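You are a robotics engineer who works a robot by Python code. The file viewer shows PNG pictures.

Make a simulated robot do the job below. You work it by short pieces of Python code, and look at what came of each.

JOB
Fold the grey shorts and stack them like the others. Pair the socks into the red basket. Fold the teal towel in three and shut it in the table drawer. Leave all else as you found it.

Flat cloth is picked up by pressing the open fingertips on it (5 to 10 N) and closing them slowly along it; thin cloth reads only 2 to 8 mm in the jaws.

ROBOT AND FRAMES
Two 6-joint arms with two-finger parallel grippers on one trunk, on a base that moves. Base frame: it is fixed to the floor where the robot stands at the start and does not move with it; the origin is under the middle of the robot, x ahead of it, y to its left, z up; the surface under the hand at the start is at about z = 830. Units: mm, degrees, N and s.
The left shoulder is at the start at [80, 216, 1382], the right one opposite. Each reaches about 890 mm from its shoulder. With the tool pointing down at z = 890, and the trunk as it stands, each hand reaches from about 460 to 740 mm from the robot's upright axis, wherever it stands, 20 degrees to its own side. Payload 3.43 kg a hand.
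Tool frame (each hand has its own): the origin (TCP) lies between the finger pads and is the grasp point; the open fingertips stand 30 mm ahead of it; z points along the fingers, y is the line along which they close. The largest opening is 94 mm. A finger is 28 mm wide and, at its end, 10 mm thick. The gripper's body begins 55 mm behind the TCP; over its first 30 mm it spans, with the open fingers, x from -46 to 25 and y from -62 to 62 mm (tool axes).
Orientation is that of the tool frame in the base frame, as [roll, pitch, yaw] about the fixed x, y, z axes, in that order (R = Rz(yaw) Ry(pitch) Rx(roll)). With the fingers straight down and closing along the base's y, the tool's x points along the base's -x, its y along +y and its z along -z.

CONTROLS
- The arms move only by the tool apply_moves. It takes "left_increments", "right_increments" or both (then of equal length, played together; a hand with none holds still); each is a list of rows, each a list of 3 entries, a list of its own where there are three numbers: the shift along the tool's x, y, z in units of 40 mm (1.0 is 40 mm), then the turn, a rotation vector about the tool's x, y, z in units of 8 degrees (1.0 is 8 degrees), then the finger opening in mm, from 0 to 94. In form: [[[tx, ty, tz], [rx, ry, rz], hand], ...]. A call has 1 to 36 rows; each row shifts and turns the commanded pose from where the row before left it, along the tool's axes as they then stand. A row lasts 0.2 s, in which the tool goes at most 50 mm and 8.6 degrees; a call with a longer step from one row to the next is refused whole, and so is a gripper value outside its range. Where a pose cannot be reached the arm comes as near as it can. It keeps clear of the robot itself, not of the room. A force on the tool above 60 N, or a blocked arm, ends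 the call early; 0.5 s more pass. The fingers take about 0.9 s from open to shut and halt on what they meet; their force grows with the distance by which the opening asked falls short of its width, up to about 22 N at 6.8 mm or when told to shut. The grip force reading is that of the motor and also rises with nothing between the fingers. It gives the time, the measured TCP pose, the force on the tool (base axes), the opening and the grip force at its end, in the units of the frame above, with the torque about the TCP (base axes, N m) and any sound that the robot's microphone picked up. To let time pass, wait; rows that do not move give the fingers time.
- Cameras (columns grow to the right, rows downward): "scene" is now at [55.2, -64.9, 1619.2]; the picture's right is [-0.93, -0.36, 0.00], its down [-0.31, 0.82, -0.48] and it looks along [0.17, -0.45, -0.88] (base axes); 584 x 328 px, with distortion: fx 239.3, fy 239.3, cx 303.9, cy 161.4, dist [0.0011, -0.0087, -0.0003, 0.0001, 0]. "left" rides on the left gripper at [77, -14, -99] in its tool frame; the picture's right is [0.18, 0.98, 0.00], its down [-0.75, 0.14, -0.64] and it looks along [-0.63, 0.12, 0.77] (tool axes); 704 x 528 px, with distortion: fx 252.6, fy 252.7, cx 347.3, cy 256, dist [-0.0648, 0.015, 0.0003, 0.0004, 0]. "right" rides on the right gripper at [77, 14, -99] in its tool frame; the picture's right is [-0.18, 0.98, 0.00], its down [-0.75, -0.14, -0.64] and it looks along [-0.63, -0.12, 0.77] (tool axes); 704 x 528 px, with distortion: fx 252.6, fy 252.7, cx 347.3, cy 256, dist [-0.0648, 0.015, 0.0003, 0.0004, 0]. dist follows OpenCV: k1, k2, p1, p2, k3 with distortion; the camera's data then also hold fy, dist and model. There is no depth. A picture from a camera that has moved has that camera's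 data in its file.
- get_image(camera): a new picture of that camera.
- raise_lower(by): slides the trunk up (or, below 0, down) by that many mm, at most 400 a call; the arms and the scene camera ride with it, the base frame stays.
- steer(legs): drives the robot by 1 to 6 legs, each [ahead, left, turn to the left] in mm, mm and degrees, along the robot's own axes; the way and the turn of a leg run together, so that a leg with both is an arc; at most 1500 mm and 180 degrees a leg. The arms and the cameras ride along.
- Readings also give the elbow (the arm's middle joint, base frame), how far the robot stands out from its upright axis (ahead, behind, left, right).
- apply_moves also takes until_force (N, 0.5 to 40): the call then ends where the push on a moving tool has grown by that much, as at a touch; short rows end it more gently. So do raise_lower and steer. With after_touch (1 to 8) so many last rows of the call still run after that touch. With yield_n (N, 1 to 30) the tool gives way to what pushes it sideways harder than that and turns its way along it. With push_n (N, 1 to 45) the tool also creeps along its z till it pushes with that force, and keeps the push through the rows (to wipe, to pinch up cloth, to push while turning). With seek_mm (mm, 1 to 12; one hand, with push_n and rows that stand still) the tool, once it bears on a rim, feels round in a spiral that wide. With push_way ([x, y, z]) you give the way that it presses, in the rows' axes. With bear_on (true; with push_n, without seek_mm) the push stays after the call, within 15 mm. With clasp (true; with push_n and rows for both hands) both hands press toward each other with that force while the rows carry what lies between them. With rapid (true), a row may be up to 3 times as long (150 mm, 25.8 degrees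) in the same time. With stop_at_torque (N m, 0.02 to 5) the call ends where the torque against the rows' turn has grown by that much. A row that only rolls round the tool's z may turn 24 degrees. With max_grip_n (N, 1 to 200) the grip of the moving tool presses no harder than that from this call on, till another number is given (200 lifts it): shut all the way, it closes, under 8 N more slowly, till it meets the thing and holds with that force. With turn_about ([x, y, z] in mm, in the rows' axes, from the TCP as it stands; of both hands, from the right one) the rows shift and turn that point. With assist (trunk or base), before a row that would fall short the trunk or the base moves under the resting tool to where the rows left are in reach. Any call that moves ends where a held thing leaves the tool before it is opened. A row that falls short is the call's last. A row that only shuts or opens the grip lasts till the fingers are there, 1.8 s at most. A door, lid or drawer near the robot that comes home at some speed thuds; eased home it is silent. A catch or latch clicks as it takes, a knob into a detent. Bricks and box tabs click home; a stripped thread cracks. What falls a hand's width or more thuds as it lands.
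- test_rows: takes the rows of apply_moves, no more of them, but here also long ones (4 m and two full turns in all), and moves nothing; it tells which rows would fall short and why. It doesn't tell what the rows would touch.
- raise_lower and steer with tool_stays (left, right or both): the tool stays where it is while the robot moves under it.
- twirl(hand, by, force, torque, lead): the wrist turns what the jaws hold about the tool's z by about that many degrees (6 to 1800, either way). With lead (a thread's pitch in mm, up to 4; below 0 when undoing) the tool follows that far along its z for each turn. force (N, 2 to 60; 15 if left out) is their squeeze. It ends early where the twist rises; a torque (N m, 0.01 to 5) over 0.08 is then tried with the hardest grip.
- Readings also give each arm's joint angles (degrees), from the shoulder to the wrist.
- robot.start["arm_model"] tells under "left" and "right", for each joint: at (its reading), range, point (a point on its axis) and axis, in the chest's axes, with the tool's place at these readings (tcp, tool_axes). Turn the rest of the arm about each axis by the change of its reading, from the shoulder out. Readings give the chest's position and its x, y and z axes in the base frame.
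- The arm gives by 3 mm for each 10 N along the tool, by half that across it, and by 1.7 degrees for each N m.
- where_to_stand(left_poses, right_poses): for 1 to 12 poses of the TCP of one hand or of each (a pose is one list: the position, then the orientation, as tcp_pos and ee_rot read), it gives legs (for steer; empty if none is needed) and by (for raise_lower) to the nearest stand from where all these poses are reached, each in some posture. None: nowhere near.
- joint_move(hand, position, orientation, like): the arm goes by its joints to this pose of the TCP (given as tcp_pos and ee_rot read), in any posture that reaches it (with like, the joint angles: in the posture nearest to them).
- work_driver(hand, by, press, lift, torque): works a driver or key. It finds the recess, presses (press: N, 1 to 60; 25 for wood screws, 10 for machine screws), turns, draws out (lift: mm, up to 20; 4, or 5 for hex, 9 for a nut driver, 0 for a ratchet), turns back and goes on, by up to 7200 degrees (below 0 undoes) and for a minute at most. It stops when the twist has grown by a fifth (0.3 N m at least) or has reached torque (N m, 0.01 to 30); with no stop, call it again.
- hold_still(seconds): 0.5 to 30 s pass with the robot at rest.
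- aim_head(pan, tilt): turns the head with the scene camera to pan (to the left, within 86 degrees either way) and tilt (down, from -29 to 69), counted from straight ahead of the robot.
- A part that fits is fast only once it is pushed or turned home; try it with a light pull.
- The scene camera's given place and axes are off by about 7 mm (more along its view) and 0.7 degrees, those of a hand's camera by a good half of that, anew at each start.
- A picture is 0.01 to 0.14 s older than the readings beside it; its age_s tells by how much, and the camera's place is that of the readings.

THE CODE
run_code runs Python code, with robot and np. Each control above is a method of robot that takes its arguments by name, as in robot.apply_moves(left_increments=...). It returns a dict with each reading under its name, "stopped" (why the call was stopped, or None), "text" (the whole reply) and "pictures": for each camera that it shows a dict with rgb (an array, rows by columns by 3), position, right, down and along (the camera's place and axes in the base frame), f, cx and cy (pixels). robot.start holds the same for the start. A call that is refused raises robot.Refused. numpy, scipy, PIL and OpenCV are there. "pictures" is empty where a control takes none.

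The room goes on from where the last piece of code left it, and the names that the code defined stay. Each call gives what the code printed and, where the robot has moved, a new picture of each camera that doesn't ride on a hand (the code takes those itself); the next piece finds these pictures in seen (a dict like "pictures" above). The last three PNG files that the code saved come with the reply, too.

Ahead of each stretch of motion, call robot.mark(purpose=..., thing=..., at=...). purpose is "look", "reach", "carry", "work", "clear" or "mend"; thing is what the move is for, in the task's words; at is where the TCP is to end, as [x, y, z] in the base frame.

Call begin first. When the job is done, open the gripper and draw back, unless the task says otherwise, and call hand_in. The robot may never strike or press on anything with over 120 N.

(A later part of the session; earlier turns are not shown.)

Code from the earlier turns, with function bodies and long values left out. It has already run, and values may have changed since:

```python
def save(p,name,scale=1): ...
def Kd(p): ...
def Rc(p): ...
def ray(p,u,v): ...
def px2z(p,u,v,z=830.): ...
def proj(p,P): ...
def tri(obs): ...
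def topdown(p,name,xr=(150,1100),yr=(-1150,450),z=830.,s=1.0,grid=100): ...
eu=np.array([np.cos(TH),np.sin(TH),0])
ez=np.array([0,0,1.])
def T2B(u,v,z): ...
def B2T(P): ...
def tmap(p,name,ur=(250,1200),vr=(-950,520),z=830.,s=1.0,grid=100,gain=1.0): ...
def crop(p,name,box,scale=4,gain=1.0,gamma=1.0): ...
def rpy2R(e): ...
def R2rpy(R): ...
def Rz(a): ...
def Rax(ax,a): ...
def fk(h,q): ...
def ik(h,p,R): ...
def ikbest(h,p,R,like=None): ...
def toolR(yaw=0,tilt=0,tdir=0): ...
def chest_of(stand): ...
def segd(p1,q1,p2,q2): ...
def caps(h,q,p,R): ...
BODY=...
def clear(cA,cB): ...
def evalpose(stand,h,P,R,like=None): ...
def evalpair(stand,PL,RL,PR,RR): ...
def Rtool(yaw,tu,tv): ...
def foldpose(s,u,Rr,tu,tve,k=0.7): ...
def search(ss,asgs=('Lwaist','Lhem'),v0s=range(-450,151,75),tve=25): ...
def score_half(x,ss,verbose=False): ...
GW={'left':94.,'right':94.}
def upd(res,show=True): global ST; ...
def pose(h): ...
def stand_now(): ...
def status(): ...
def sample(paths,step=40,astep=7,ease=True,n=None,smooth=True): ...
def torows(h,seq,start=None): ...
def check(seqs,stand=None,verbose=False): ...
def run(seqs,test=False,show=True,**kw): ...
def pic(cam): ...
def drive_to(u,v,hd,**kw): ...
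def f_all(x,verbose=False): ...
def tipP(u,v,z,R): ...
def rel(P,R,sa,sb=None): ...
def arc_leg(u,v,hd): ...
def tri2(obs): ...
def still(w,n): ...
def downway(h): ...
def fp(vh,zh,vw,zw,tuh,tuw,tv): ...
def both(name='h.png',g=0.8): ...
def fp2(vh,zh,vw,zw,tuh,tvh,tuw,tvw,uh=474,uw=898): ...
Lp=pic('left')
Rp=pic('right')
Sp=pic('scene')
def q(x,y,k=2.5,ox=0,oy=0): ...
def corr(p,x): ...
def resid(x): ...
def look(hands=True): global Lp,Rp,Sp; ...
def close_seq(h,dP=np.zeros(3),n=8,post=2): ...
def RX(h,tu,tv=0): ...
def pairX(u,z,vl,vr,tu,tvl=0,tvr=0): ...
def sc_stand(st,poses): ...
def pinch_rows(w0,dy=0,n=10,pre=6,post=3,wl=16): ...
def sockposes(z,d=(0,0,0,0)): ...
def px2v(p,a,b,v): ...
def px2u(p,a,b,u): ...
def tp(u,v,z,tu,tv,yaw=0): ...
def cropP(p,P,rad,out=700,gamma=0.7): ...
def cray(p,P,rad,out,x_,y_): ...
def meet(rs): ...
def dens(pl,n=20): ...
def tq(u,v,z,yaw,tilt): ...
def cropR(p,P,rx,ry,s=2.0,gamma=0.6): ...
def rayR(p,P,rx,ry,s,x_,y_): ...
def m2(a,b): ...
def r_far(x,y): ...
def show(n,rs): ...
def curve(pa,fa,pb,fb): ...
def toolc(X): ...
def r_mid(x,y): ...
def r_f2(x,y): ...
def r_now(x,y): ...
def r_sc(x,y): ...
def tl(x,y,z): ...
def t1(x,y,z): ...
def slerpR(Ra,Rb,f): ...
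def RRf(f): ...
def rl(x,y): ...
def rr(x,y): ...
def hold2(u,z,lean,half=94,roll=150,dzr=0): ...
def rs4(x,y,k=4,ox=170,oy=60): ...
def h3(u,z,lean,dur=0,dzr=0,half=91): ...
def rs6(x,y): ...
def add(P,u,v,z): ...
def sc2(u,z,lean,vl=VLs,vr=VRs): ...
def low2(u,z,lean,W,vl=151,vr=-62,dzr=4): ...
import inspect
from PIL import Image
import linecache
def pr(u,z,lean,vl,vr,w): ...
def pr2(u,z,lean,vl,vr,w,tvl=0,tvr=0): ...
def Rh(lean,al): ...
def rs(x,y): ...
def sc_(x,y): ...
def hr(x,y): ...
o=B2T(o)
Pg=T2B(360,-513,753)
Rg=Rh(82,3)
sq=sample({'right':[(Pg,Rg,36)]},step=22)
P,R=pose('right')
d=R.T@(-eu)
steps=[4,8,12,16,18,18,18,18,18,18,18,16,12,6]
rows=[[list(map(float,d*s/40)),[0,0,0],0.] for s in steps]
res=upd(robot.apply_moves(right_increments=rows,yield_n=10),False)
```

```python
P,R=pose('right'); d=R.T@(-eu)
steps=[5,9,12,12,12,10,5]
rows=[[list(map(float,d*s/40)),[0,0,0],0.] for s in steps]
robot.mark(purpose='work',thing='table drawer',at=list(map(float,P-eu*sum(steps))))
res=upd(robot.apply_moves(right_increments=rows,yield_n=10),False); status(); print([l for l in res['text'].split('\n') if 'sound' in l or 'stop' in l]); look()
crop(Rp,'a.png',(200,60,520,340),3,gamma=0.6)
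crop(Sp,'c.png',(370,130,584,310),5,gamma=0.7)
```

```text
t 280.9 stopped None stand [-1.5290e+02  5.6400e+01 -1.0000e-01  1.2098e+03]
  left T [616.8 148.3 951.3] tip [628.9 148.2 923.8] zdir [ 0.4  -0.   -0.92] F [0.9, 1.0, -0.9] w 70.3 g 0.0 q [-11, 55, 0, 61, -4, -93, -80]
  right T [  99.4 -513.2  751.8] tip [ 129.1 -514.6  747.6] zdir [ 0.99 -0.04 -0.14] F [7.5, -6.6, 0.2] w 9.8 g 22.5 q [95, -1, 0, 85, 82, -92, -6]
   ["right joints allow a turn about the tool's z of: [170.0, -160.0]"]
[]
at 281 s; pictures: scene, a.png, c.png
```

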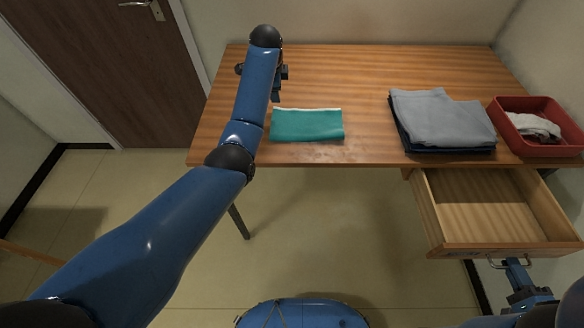

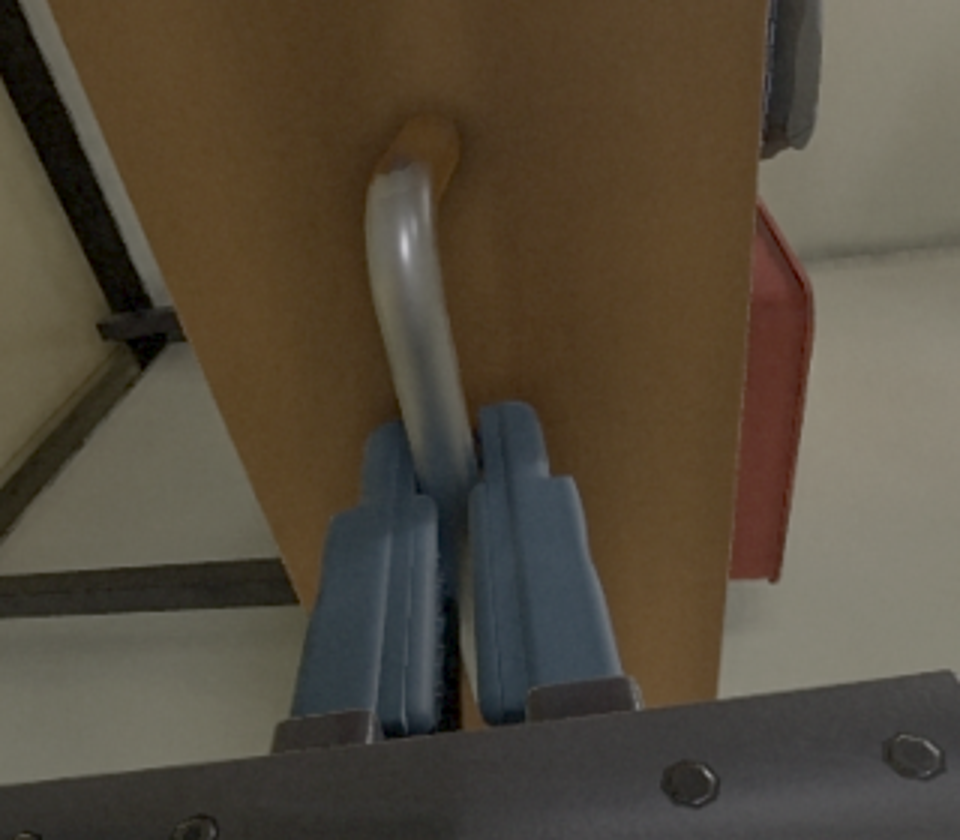

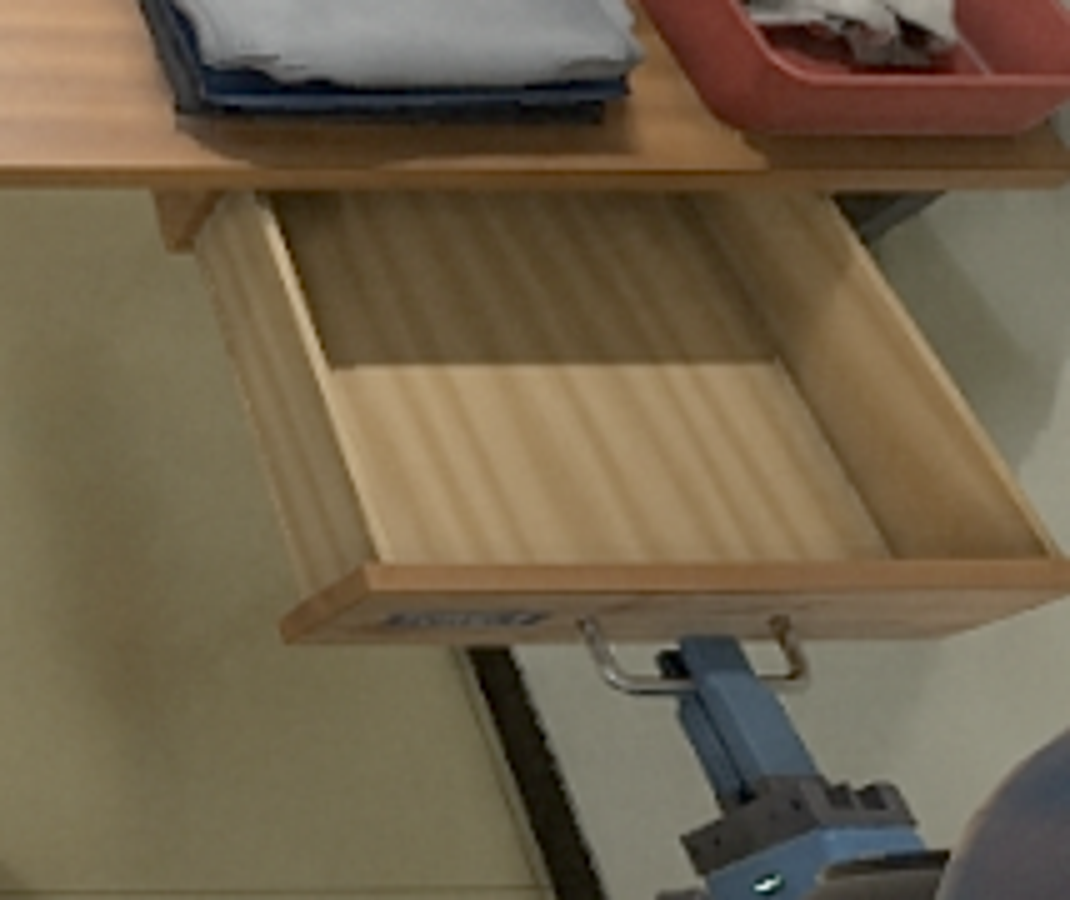

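```python
def c5(x,y): return (370+x/5-0.4,130+y/5-0.4)
for nm,(x,y),z in [('front top outer L',(372,590),803),('front top inner L',(366,564),803),('front bottom L',(283,642),696),('front bottom R',(945,636),696)]:
    print(nm,B2T(px2z(Sp,*c5(x,y),z)).round(0))
for z in (800,790,780):
    print(z,'left wall inner top',B2T(px2z(Sp,*c5(381,560),z)).round(0),B2T(px2z(Sp,*c5(272,200),z)).round(0),'right wall inner top',B2T(px2z(Sp,*c5(1048,556),z)).round(0),B2T(px2z(Sp,*c5(826,197),z)).round(0))
for z in (720,710,700):
    print(z,'floor right',B2T(px2z(Sp,*c5(890,558),z)).round(0),B2T(px2z(Sp,*c5(778,360),z)).round(0))
tmap(Sp,'c.png',(400,700),(-160,240),842,2.5,50)
```

```text
front top outer L [ 146. -312.  803.]
front top inner L [ 159. -313.  803.]
front bottom L [ 146. -310.  696.]
front bottom R [ 147. -717.  696.]
800 left wall inner top [ 162. -324.  800.] [ 394. -333.  800.] right wall inner top [ 162. -694.  800.] [ 398. -700.  800.]
790 left wall inner top [ 165. -330.  790.] [ 401. -339.  790.] right wall inner top [ 165. -706.  790.] [ 405. -712.  790.]
780 left wall inner top [ 169. -336.  780.] [ 408. -345.  780.] right wall inner top [ 168. -718.  780.] [ 412. -724.  780.]
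720 floor right [ 187. -686.  720.] [ 320. -686.  720.]
710 floor right [ 190. -696.  710.] [ 325. -697.  710.]
700 floor right [ 194. -706.  700.] [ 330. -707.  700.]
at 281 s; pictures: c.png
```

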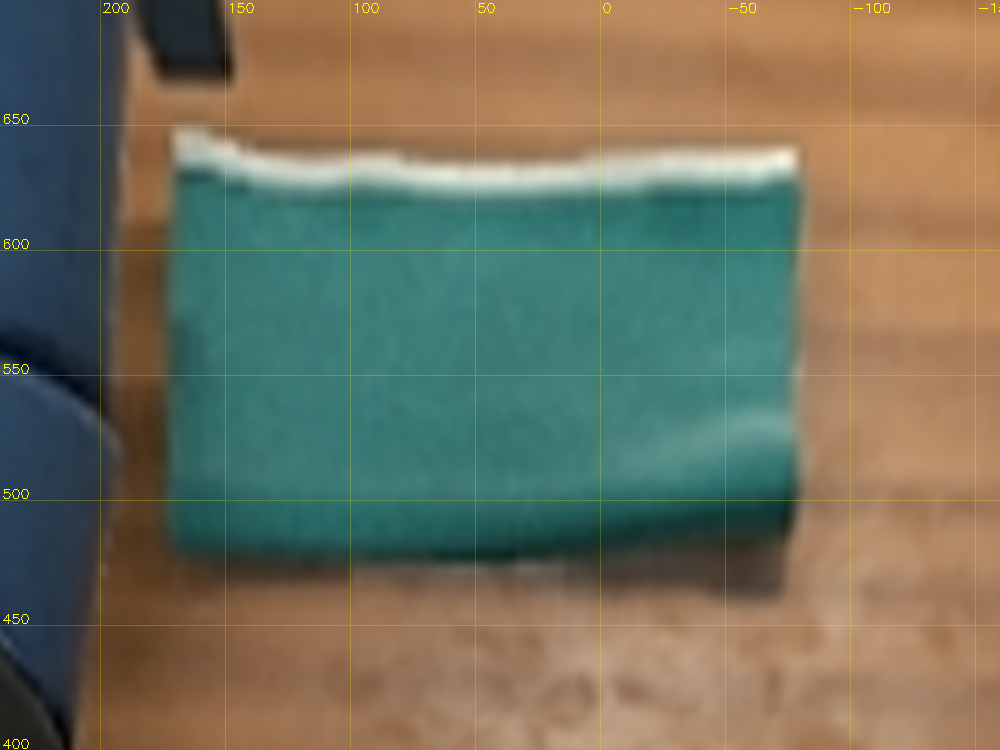

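```python
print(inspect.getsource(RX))
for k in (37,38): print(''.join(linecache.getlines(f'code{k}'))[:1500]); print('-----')
S0=stand_now()
for tu in (0,4):
  for z in (900,845):
    a=pairX(556,z,132,-40,tu); print(tu,z,evalpair(S0,*a))
for st in [(-200,-513,0,1210),(-200,-513,0,1300),(-200,-400,0,1300),(-200,-350,0,1300),(-154,-200,-25,1300),(-154,-150,-30,1250),(-154,-100,-35,1250),(-200,-350,0,1210)]:
    for z in (900,725):
        a=pairX(280,z,-513+86,-513-86,0); m,c,ql,qr=evalpair(np.array(st,float),*a)
        q1,m1,c1=evalpose(np.array(st,float),'left',a[0],a[1]);q2,m2,c2=evalpose(np.array(st,float),'right',a[2],a[3])
        if q1 is None or q2 is None: print(st,z,'no'); continue
        print(st,z,round(m),round(min(clear(c1,c2),clear(c1[1:],BODY),clear(c2[1:],BODY))),q1.round(0).tolist(),q2.round(0).tolist())
```

```text
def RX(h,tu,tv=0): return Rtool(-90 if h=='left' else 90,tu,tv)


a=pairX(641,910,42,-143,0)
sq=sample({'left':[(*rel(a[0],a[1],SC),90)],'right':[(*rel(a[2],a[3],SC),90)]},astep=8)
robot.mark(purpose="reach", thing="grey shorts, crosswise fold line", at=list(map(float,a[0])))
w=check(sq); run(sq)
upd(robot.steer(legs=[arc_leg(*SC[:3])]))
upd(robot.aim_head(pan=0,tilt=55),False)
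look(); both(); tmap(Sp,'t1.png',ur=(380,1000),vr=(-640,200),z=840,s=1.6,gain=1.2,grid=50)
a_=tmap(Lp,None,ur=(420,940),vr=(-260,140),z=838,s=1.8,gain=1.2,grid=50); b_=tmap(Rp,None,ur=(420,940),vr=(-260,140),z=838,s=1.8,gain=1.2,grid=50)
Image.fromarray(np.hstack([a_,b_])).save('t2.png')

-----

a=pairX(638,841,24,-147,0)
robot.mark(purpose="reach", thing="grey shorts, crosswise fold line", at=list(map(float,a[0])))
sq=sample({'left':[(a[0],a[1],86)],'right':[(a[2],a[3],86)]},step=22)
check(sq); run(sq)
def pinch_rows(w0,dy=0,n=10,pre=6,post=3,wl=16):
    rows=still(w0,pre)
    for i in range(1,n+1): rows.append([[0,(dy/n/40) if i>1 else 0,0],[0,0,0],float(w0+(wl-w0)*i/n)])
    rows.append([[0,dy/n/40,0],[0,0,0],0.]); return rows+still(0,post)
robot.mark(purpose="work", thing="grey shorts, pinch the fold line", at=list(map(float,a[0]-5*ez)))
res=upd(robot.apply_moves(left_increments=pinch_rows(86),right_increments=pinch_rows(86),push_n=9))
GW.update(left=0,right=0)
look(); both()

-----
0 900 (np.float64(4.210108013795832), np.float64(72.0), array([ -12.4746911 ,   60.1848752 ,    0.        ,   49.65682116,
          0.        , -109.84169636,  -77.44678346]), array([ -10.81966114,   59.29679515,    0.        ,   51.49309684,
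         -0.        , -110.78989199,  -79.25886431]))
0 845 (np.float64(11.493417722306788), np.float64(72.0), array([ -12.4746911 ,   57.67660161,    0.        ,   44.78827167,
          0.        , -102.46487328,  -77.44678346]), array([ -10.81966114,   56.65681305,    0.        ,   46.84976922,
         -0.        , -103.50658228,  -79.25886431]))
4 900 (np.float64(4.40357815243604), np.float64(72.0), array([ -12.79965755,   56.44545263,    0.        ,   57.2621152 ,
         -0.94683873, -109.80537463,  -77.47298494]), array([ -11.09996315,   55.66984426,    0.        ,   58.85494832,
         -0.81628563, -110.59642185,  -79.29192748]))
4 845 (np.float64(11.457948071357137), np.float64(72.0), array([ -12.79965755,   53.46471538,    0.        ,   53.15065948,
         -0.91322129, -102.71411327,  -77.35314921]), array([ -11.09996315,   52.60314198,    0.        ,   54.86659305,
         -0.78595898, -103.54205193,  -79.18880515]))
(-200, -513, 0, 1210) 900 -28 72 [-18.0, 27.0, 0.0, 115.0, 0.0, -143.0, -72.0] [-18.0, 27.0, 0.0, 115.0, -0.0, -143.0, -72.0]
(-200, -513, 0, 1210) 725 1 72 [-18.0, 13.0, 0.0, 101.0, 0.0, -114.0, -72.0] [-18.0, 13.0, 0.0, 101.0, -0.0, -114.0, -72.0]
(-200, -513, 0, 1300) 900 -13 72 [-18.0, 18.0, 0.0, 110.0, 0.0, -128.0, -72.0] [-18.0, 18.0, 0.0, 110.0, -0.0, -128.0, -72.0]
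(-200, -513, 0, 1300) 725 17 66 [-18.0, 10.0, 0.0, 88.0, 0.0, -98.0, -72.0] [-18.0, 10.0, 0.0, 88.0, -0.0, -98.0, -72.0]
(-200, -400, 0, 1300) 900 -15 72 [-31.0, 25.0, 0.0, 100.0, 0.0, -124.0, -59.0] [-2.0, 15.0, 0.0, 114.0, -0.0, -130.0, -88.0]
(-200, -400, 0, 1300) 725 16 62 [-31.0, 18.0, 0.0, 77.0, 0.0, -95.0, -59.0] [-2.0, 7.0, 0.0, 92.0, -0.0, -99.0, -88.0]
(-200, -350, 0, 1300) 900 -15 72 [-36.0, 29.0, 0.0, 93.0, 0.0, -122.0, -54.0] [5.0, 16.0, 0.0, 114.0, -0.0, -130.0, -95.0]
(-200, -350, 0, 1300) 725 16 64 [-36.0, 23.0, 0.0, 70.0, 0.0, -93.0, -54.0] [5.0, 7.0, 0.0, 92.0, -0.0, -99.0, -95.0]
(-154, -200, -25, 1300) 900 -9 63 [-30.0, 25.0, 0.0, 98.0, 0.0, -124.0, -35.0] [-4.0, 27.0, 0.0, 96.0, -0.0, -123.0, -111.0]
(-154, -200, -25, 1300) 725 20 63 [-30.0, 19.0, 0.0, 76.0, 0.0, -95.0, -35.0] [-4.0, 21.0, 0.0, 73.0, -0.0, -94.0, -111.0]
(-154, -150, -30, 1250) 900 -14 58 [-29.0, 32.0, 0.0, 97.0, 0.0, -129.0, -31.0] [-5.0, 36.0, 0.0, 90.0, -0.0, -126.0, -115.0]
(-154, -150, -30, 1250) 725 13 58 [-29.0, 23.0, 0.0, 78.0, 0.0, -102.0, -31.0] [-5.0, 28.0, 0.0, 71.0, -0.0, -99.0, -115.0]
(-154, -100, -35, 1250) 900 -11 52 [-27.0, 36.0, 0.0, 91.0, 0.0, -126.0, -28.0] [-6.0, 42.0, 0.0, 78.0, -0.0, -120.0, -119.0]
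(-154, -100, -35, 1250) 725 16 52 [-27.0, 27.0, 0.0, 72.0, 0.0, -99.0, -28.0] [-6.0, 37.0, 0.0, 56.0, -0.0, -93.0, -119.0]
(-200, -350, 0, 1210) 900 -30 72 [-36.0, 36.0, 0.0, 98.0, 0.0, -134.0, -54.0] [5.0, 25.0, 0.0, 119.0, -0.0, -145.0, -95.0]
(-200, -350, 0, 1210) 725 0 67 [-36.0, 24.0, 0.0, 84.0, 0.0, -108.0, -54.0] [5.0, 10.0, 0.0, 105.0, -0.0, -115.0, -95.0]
at 281 s; pictures: none, as the robot has not moved
```

```python
P,R=pose('right')
a=pairX(556,885,132,-40,3)
wpR=[(T2B(58,-513,756),Rh(82,3),36),(T2B(62,-505,820),Rh(76,8),40),(T2B(130,-440,905),Rz(-14)@Rtool(-65,62,0),50),(T2B(290,-290,950),Rz(-8)@Rtool(-10,50,0),64),(T2B(445,-130,950),Rtool(50,34,0),80),(T2B(525,-60,935),Rtool(82,14,0),88),(a[2],a[3],88)]
PLn,RLn=pose('left')
sq=sample({'right':wpR},step=42,astep=7.5)
n=len(sq['right']); print(n)
sl=sample({'left':[(T2B(585,140,938),RX('left',13),80),(a[0],a[1],88)]},n=9)['left']
sq['left']=[(PLn,RLn,GW['left'])]*(n-9)+sl
sq['right']=[(P,R,36.)]+[(p,r,max(w,36.)) for p,r,w in sq['right']]; sq['left']=[(PLn,RLn,GW['left'])]+sq['left']
w=check(sq,verbose=True)
for p,r,w_ in sq['right']: print(B2T(p+30*r[:,2]).round(0),end=' ')
```

```text
32
0 {'left': 22, 'right': 12} 69 [-11, 55, 0, 61, -4, -93, -80] [95, -1, 0, 85, 82, -92, -6]
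1 {'left': 22, 'right': 9} 70 [-11, 55, 0, 61, -4, -93, -80] [98, 0, 0, 85, 81, -95, -6]
2 {'left': 22, 'right': 5} 71 [-11, 55, 0, 61, -4, -93, -80] [102, 0, 0, 85, 81, -98, -6]
3 {'left': 22, 'right': 6} 57 [-11, 55, 0, 61, -4, -93, -80] [101, -3, 0, 96, 79, -96, 2]
4 {'left': 22, 'right': 7} 45 [-11, 55, 0, 61, -4, -93, -80] [100, -5, 0, 109, 76, -96, 10]
5 {'left': 22, 'right': 10} 36 [-11, 55, 0, 61, -4, -93, -80] [97, -7, 0, 119, 71, -95, 12]
6 {'left': 22, 'right': 15} 24 [-11, 55, 0, 61, -4, -93, -80] [92, -10, 0, 128, 66, -94, 14]
7 {'left': 22, 'right': 11} 13 [-11, 55, 0, 61, -4, -93, -80] [86, -12, 0, 136, 59, -92, 15]
8 {'left': 22, 'right': 7} 7 [-11, 55, 0, 61, -4, -93, -80] [80, -13, 0, 140, 54, -91, 13]
9 {'left': 22, 'right': 4} 5 [-11, 55, 0, 61, -4, -93, -80] [74, -13, 0, 143, 50, -90, 11]
10 {'left': 22, 'right': 2} 7 [-11, 55, 0, 61, -4, -93, -80] [67, -13, 0, 145, 45, -90, 9]
11 {'left': 22, 'right': 0} 12 [-11, 55, 0, 61, -4, -93, -80] [60, -12, 0, 147, 40, -90, 8]
12 {'left': 22, 'right': -1} 20 [-11, 55, 0, 61, -4, -93, -80] [52, -10, 0, 148, 34, -91, 6]
13 {'left': 22, 'right': -2} 31 [-11, 55, 0, 61, -4, -93, -80] [44, -9, 0, 149, 28, -92, 5]
14 {'left': 22, 'right': -1} 42 [-11, 55, 0, 61, -4, -93, -80] [37, -6, 0, 148, 22, -93, 3]
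15 {'left': 22, 'right': -1} 52 [-11, 55, 0, 61, -4, -93, -80] [30, -4, 0, 148, 17, -95, 0]
16 {'left': 22, 'right': 1} 62 [-11, 55, 0, 61, -4, -93, -80] [24, -1, 0, 146, 13, -97, -4]
17 {'left': 22, 'right': 3} 71 [-11, 55, 0, 61, -4, -93, -80] [20, 1, 0, 144, 11, -98, -8]
18 {'left': 22, 'right': 6} 79 [-11, 55, 0, 61, -4, -93, -80] [15, 4, 0, 141, 9, -100, -13]
19 {'left': 22, 'right': 8} 88 [-11, 55, 0, 61, -4, -93, -80] [11, 7, 0, 139, 7, -102, -18]
20 {'left': 22, 'right': 11} 96 [-11, 55, 0, 61, -4, -93, -80] [8, 10, 0, 136, 5, -103, -23]
21 {'left': 22, 'right': 10} 104 [-11, 55, 0, 61, -4, -93, -80] [5, 13, 0, 132, 3, -105, -28]
22 {'left': 22, 'right': 9} 112 [-11, 55, 0, 61, -4, -93, -80] [2, 16, 0, 129, 1, -106, -33]
23 {'left': 22, 'right': 8} 119 [-11, 55, 0, 61, -4, -93, -80] [-1, 19, 0, 125, 0, -107, -39]
24 {'left': 21, 'right': 7} 127 [-11, 55, 0, 61, -4, -94, -80] [-3, 22, 0, 120, -2, -108, -45]
25 {'left': 19, 'right': 6} 138 [-12, 55, 0, 60, -4, -96, -80] [-5, 26, 0, 115, -2, -109, -50]
26 {'left': 17, 'right': 4} 151 [-12, 56, 0, 60, -4, -98, -79] [-6, 30, 0, 109, -2, -111, -55]
27 {'left': 14, 'right': 3} 160 [-12, 56, 0, 59, -3, -101, -79] [-7, 34, 0, 102, -2, -112, -60]
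28 {'left': 12, 'right': 2} 136 [-12, 56, 0, 58, -3, -103, -79] [-9, 38, 0, 95, -2, -113, -65]
29 {'left': 10, 'right': 2} 113 [-12, 56, 0, 57, -2, -105, -78] [-10, 42, 0, 86, -2, -113, -71]
30 {'left': 9, 'right': 3} 92 [-12, 56, 0, 56, -1, -106, -78] [-11, 47, 0, 76, -2, -112, -75]
31 {'left': 8, 'right': 4} 78 [-13, 56, 0, 55, -1, -107, -78] [-11, 52, 0, 64, -1, -111, -78]
32 {'left': 7, 'right': 6} 72 [-13, 56, 0, 55, -1, -108, -77] [-11, 56, 0, 56, -1, -109, -79]
rows 33 joint margin -2 clearance 5 max joint step 13
[ 129. -515.  748.] [ 110. -515.  748.] [  88. -515.  751.] [  89. -513.  781.] [  93. -506.  822.] [ 106. -492.  849.] [ 127. -473.  871.] [ 149. -453.  887.] [ 168. -434.  897.] [ 188. -415.  905.] [ 208. -395.  913.] [ 228. -376.  919.] [ 249. -356.  924.] [ 268. -337.  928.] [ 288. -318.  930.] [ 307. -300.  931.] [ 324. -281.  930.] [ 342. -262.  930.] [ 359. -243.  929.] [ 376. -224.  929.] [ 392. -205.  928.] [ 408. -187.  927.] [ 424. -170.  927.] [ 439. -153.  926.] [ 455. -137.  925.] [ 470. -121.  924.] [ 484. -106.  922.] [498. -92. 918.] [512. -78. 914.] [526. -66. 909.] [539. -54. 902.] [550. -45. 891.] [556. -40. 885.]
at 281 s; pictures: none, as the robot has not moved
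```

```python
wpR=[(T2B(58,-513,756),Rh(82,3),36),(T2B(62,-525,825),Rh(72,4),40),(T2B(175,-505,890),Rtool(-70,53,0),50),(T2B(340,-350,925),Rtool(-15,44,0),64),(T2B(470,-165,938),Rtool(48,31,0),80),(T2B(535,-70,925),Rtool(82,15,0),88),(a[2],a[3],88)]
sq=sample({'right':wpR},step=46,astep=8)
n=len(sq['right']); print(n)
sq['left']=[(PLn,RLn,GW['left'])]*(n-9)+sl
sq['right']=[(P,R,36.)]+[(p,r,max(w,36.)) for p,r,w in sq['right']]; sq['left']=[(PLn,RLn,GW['left'])]+sq['left']
w=check(sq,verbose=True)
# lowest points of the hand near the drawer front, bar and stack
for p,r,w_ in sq['right'][:22]:
    pts=np.array([B2T(p+r@np.array([x,y*(w_/2+10),30])) for x in (-14,14) for y in (-1,1)]+[B2T(p+r@np.array([x,y,-55])) for x in (-46,25) for y in (-62,62)]+[B2T(p+r@np.array([110,14,-99]))])
    print('umax %.0f zmin %.0f'%(pts[:,0].max(),pts[:,2].min()),B2T(p).round(0))
```

```text
30
0 {'left': 22, 'right': 12} 69 [-11, 55, 0, 61, -4, -93, -80] [95, -1, 0, 85, 82, -92, -6]
1 {'left': 22, 'right': 9} 70 [-11, 55, 0, 61, -4, -93, -80] [98, 0, 0, 85, 81, -95, -6]
2 {'left': 22, 'right': 5} 71 [-11, 55, 0, 61, -4, -93, -80] [102, 0, 0, 85, 81, -98, -6]
3 {'left': 22, 'right': 6} 69 [-11, 55, 0, 61, -4, -93, -80] [101, 0, 0, 95, 77, -98, 3]
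4 {'left': 22, 'right': 8} 76 [-11, 55, 0, 61, -4, -93, -80] [99, 1, 0, 105, 73, -100, 12]
5 {'left': 22, 'right': 13} 83 [-11, 55, 0, 61, -4, -93, -80] [94, 2, 0, 111, 68, -101, 14]
6 {'left': 22, 'right': 14} 93 [-11, 55, 0, 61, -4, -93, -80] [87, 4, 0, 116, 62, -101, 16]
7 {'left': 22, 'right': 14} 105 [-11, 55, 0, 61, -4, -93, -80] [79, 6, 0, 119, 55, -101, 17]
8 {'left': 22, 'right': 13} 113 [-11, 55, 0, 61, -4, -93, -80] [73, 7, 0, 121, 51, -102, 15]
9 {'left': 22, 'right': 14} 115 [-11, 55, 0, 61, -4, -93, -80] [68, 8, 0, 122, 48, -101, 11]
10 {'left': 22, 'right': 14} 115 [-11, 55, 0, 61, -4, -93, -80] [63, 8, 0, 124, 44, -101, 8]
11 {'left': 22, 'right': 15} 114 [-11, 55, 0, 61, -4, -93, -80] [57, 7, 0, 126, 40, -100, 5]
12 {'left': 22, 'right': 15} 112 [-11, 55, 0, 61, -4, -93, -80] [51, 8, 0, 128, 36, -100, 1]
13 {'left': 22, 'right': 15} 112 [-11, 55, 0, 61, -4, -93, -80] [44, 8, 0, 129, 31, -100, -2]
14 {'left': 22, 'right': 15} 113 [-11, 55, 0, 61, -4, -93, -80] [38, 9, 0, 130, 26, -100, -6]
15 {'left': 22, 'right': 15} 116 [-11, 55, 0, 61, -4, -93, -80] [33, 10, 0, 129, 23, -100, -10]
16 {'left': 22, 'right': 14} 121 [-11, 55, 0, 61, -4, -93, -80] [28, 12, 0, 128, 20, -101, -14]
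17 {'left': 22, 'right': 13} 126 [-11, 55, 0, 61, -4, -93, -80] [23, 14, 0, 126, 17, -102, -19]
18 {'left': 22, 'right': 11} 131 [-11, 55, 0, 61, -4, -93, -80] [19, 16, 0, 125, 14, -104, -24]
19 {'left': 22, 'right': 10} 136 [-11, 55, 0, 61, -4, -93, -80] [14, 18, 0, 122, 11, -105, -29]
20 {'left': 22, 'right': 9} 140 [-11, 55, 0, 61, -4, -93, -80] [10, 20, 0, 120, 8, -106, -34]
21 {'left': 22, 'right': 9} 145 [-11, 55, 0, 61, -4, -93, -80] [6, 23, 0, 117, 5, -106, -39]
22 {'left': 21, 'right': 8} 149 [-11, 55, 0, 61, -4, -94, -80] [3, 25, 0, 113, 2, -107, -45]
23 {'left': 19, 'right': 8} 155 [-12, 55, 0, 60, -4, -96, -80] [0, 28, 0, 109, 0, -107, -50]
24 {'left': 17, 'right': 6} 165 [-12, 56, 0, 60, -4, -98, -79] [-2, 31, 0, 104, 0, -109, -55]
25 {'left': 14, 'right': 6} 175 [-12, 56, 0, 59, -3, -101, -79] [-4, 35, 0, 98, -1, -109, -61]
26 {'left': 12, 'right': 5} 149 [-12, 56, 0, 58, -3, -103, -79] [-6, 39, 0, 91, -1, -110, -66]
27 {'left': 10, 'right': 6} 122 [-12, 56, 0, 57, -2, -105, -78] [-8, 42, 0, 84, -2, -109, -71]
28 {'left': 9, 'right': 5} 98 [-12, 56, 0, 56, -1, -106, -78] [-10, 47, 0, 74, -2, -110, -75]
29 {'left': 8, 'right': 5} 80 [-13, 56, 0, 55, -1, -107, -78] [-11, 52, 0, 63, -1, -110, -78]
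30 {'left': 7, 'right': 6} 72 [-13, 56, 0, 55, -1, -108, -77] [-11, 56, 0, 56, -1, -109, -79]
rows 31 joint margin 5 clearance 69 max joint step 11
umax 134 zmin 698 [  99. -513.  752.]
umax 115 zmin 698 [  81. -513.  752.]
umax 93 zmin 701 [  59. -513.  755.]
umax 96 zmin 742 [  59. -520.  790.]
umax 103 zmin 791 [  64. -525.  832.]
umax 128 zmin 813 [  88. -522.  855.]
umax 168 zmin 828 [ 125. -516.  873.]
umax 208 zmin 838 [ 162. -508.  886.]
umax 237 zmin 846 [ 190. -499.  895.]
umax 263 zmin 853 [ 216. -484.  902.]
umax 288 zmin 859 [ 241. -463.  908.]
umax 311 zmin 865 [ 265. -439.  913.]
umax 333 zmin 871 [ 288. -413.  917.]
umax 352 zmin 877 [ 310. -387.  921.]
umax 370 zmin 883 [ 330. -362.  924.]
umax 385 zmin 889 [ 349. -339.  926.]
umax 399 zmin 894 [ 367. -316.  929.]
umax 417 zmin 898 [ 384. -293.  931.]
umax 438 zmin 896 [ 400. -270.  933.]
umax 457 zmin 894 [ 416. -247.  935.]
umax 476 zmin 893 [ 431. -224.  936.]
umax 495 zmin 891 [ 445. -202.  937.]
at 281 s; pictures: none, as the robot has not moved
```

```python
sR=sq['right']; sL=sq['left']
robot.mark(purpose='clear',thing='table drawer',at=list(map(float,sR[2][0])))
hold=[(sR[2][0]-3*eu+6*ez,sR[2][1],38.)]
seq={'right':[sR[0],sR[0],sR[1],sR[2]]+hold+sR[3:],'left':[sL[0]]*2+sL}
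check(seq)
robot.mark(purpose='reach',thing='teal towel',at=list(map(float,a[2])))
run(seq); look(); both('a.png',0.75)
a_=tmap(Lp,None,ur=(440,680),vr=(-120,210),z=842,s=2,gain=1.2,grid=50); b_=tmap(Rp,None,ur=(440,680),vr=(-120,210),z=842,s=2,gain=1.2,grid=50)
Image.fromarray(np.hstack([a_,b_])).save('t2.png')
```

```text
rows 33 joint margin 5 clearance 69 max joint step 11
t 289.4 stopped None stand [-1.5420e+02  5.7000e+01 -1.0000e-01  1.2098e+03]
  left T [553.7 132.5 915.2] tip [555.5 132.4 885.3] zdir [ 0.06 -0.   -1.  ] F [0.7, 0.8, 0.8] w 87.4 g 0.0 q [-13, 56, 0, 55, -1, -108, -77]
  right T [553.7 -42.  917.6] tip [555.3 -41.9 887.6] zdir [ 0.05  0.   -1.  ] F [0.0, 0.7, 0.9] w 86.8 g 0.1 q [-11, 56, 0, 57, 0, -109, -79]
   ["left joints allow a turn about the tool's z of: [90.0, -250.0]", "right joints allow a turn about the tool's z of: [250.0, -90.0]"]
at 289 s; pictures: scene, a.png, t2.png
```

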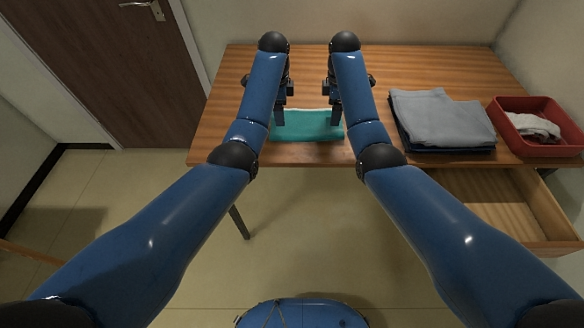

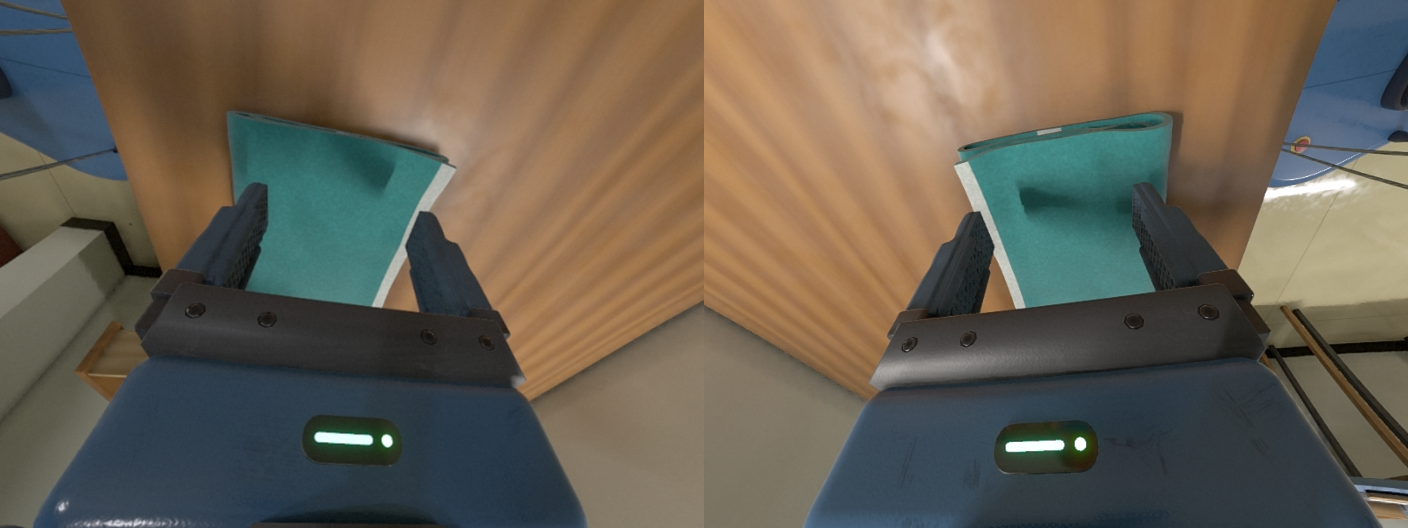

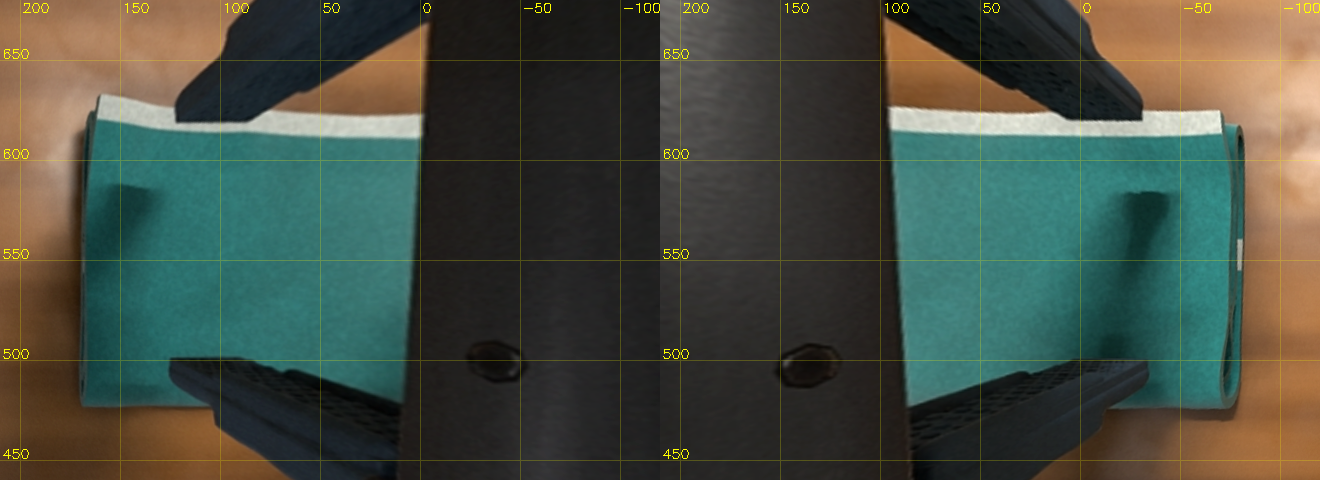

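```python
crop(Rp,'a.png',(235,90,485,190),5,gamma=0.65)
crop(Lp,'b.png',(215,90,465,190),5,gamma=0.65)
```

```text
at 289 s; pictures: a.png, b.png
```

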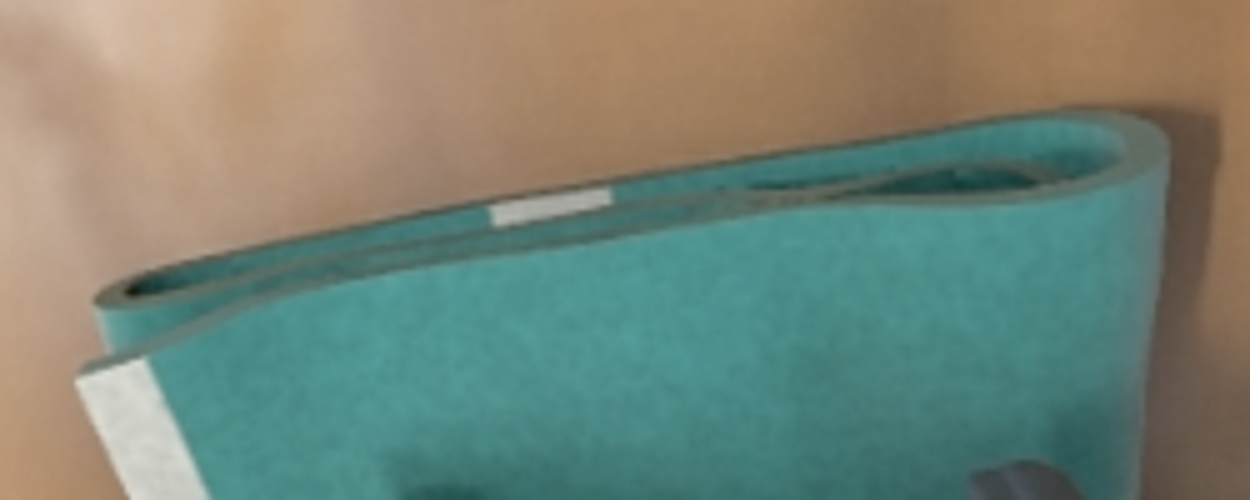

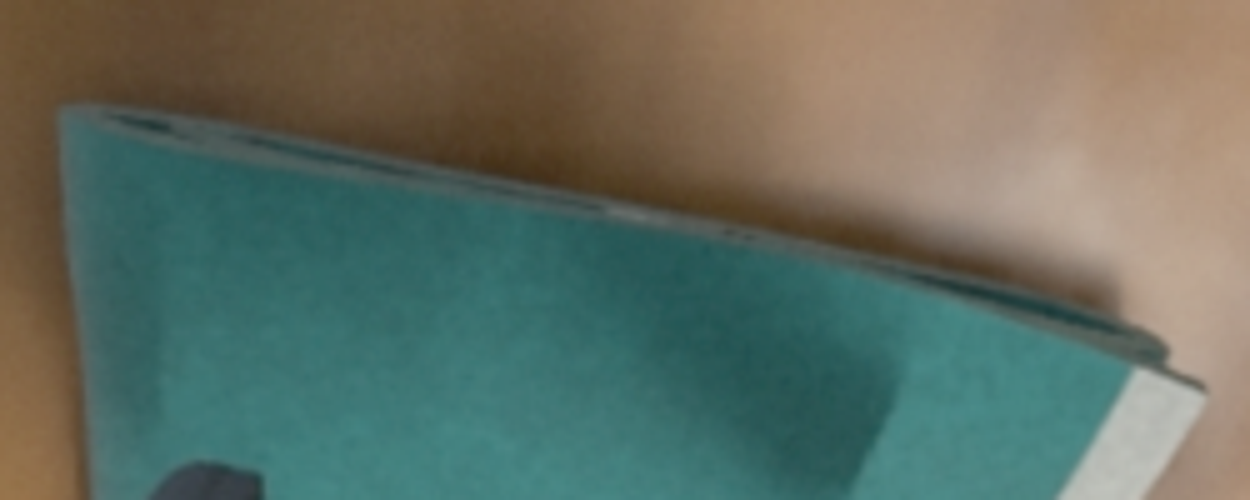

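```python
a=pairX(555,848,130,-38,0)
robot.mark(purpose="reach", thing="teal towel", at=list(map(float,a[0])))
sq=sample({'left':[(a[0],a[1],84)],'right':[(a[2],a[3],84)]},step=20)
check(sq); run(sq)
robot.mark(purpose="work", thing="teal towel, pinch all three layers", at=list(map(float,a[0]-8*ez)))
rows=pinch_rows(84,0,n=9,pre=6,post=2,wl=28)
res=upd(robot.apply_moves(left_increments=rows,right_increments=rows,push_n=9))
GW.update(left=0,right=0)
look(); both('a.png',0.75)
crop(Rp,'b.png',(215,90,485,290),4,gamma=0.65)
crop(Lp,'c.png',(215,90,485,290),4,gamma=0.65)
```

```text
rows 4 joint margin 7 clearance 68 max joint step 4
t 290.8 stopped None stand [-1.5410e+02  5.7200e+01 -1.0000e-01  1.2098e+03]
  left T [555.2 130.4 878. ] tip [555.1 130.4 848. ] zdir [-0.  0. -1.] F [-0.1, 0.5, 0.1] w 84.3 g 0.1 q [-13, 58, 0, 45, 0, -103, -78]
  right T [555.  -37.8 877.6] tip [555.1 -37.8 847.6] zdir [ 0.  0. -1.] F [0.1, 1.5, 0.2] w 83.7 g 0.0 q [-11, 57, 0, 47, 0, -104, -80]
   ["left joints allow a turn about the tool's z of: [90.0, -250.0]", "right joints allow a turn about the tool's z of: [250.0, -90.0]"]
t 295.8 stopped None stand [-1.5670e+02  5.7200e+01 -1.0000e-01  1.2099e+03]
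  left T [553.8 129.8 870.5] tip [553.7 129.6 840.5] zdir [-0.   -0.01 -1.  ] F [-3.3, 1.6, 9.5] w 18.8 g 21.2 q [-13, 58, 0, 43, 0, -101, -77]
  right T [553.6 -37.3 872.1] tip [553.8 -37.2 842.1] zdir [ 0.01  0.01 -1.  ] F [1.3, 1.5, 9.0] w 18.8 g 19.8 q [-11, 56, 0, 46, 0, -103, -79]
   ["left joints allow a turn about the tool's z of: [90.0, -250.0]", "right joints allow a turn about the tool's z of: [250.0, -90.0]"]
at 296 s; pictures: scene, a.png, b.png, c.png
```

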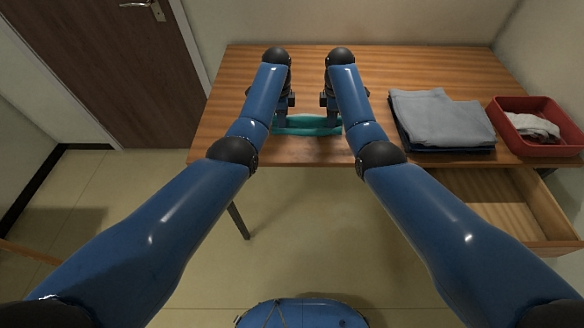

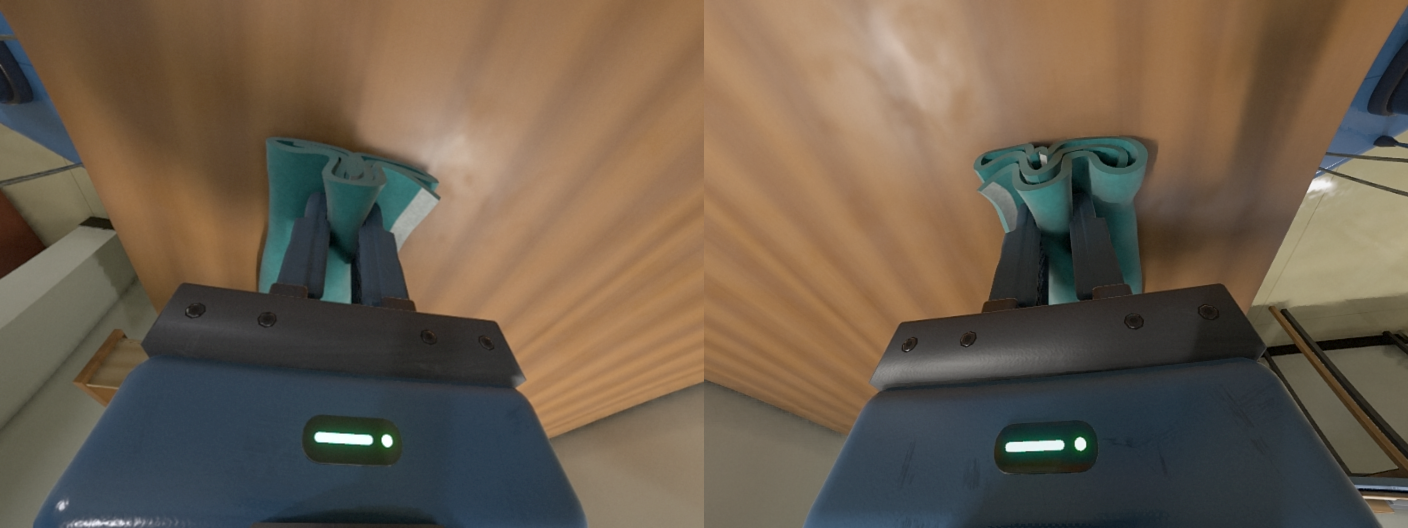

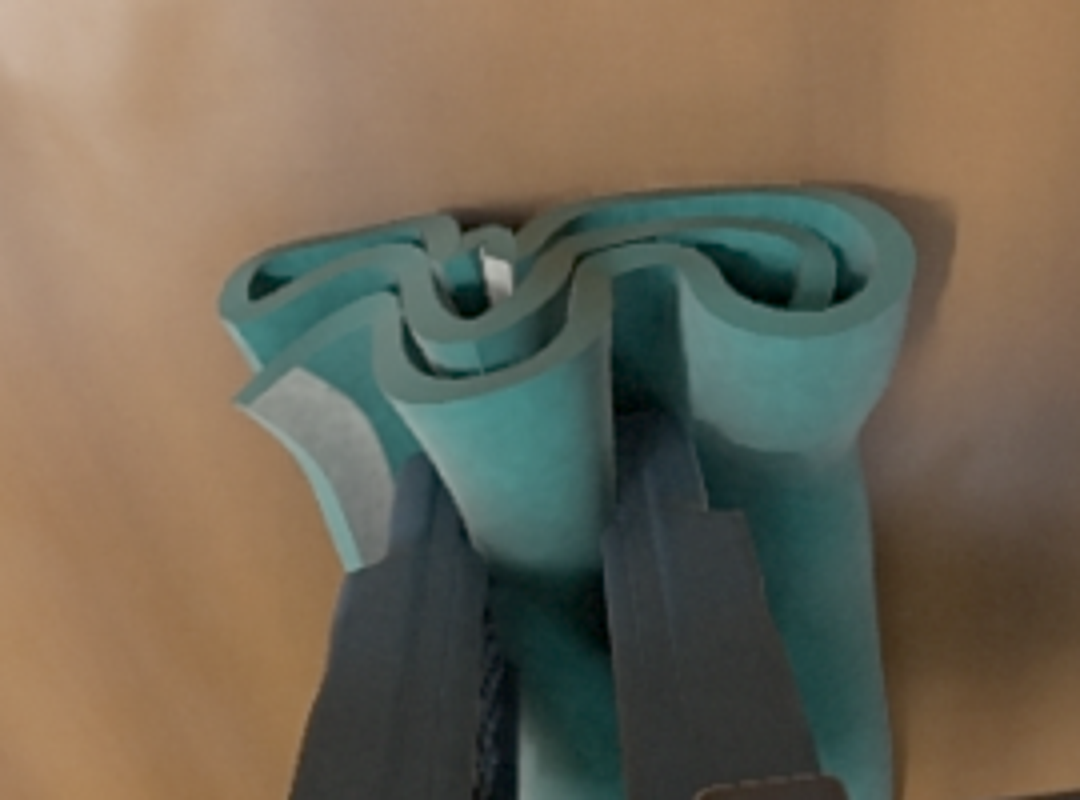

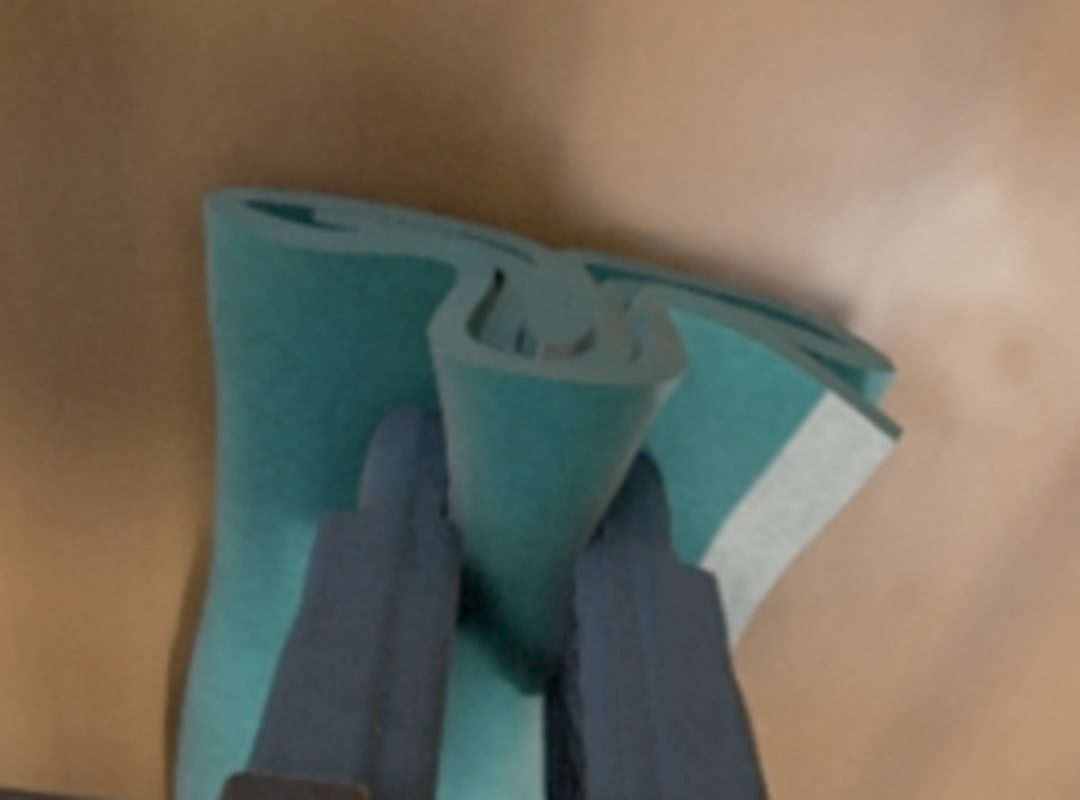

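```python
robot.mark(purpose="carry", thing="teal towel", at=list(map(float,pose('left')[0]+125*ez)))
upd(robot.raise_lower(by=125))
look(); both('a.png',0.75)
crop(Sp,'c.png',(230,60,390,190),7,gamma=0.8)
```

```text
t 297.9 stopped None stand [-1.5360e+02  5.7200e+01 -1.0000e-01  1.3346e+03]
  left T [555.3 130.5 988.2] tip [555.2 130.3 958.2] zdir [-0.01 -0.01 -1.  ] F [-1.1, -2.0, -0.6] w 18.2 g 19.6 q [-13, 58, 0, 43, 0, -101, -77]
  right T [555.1 -37.3 989.7] tip [555.1 -37.2 959.7] zdir [-0.  0. -1.] F [1.6, 2.2, -0.1] w 17.6 g 17.1 q [-11, 56, 0, 46, 0, -102, -79]
at 298 s; pictures: scene, a.png, c.png
```

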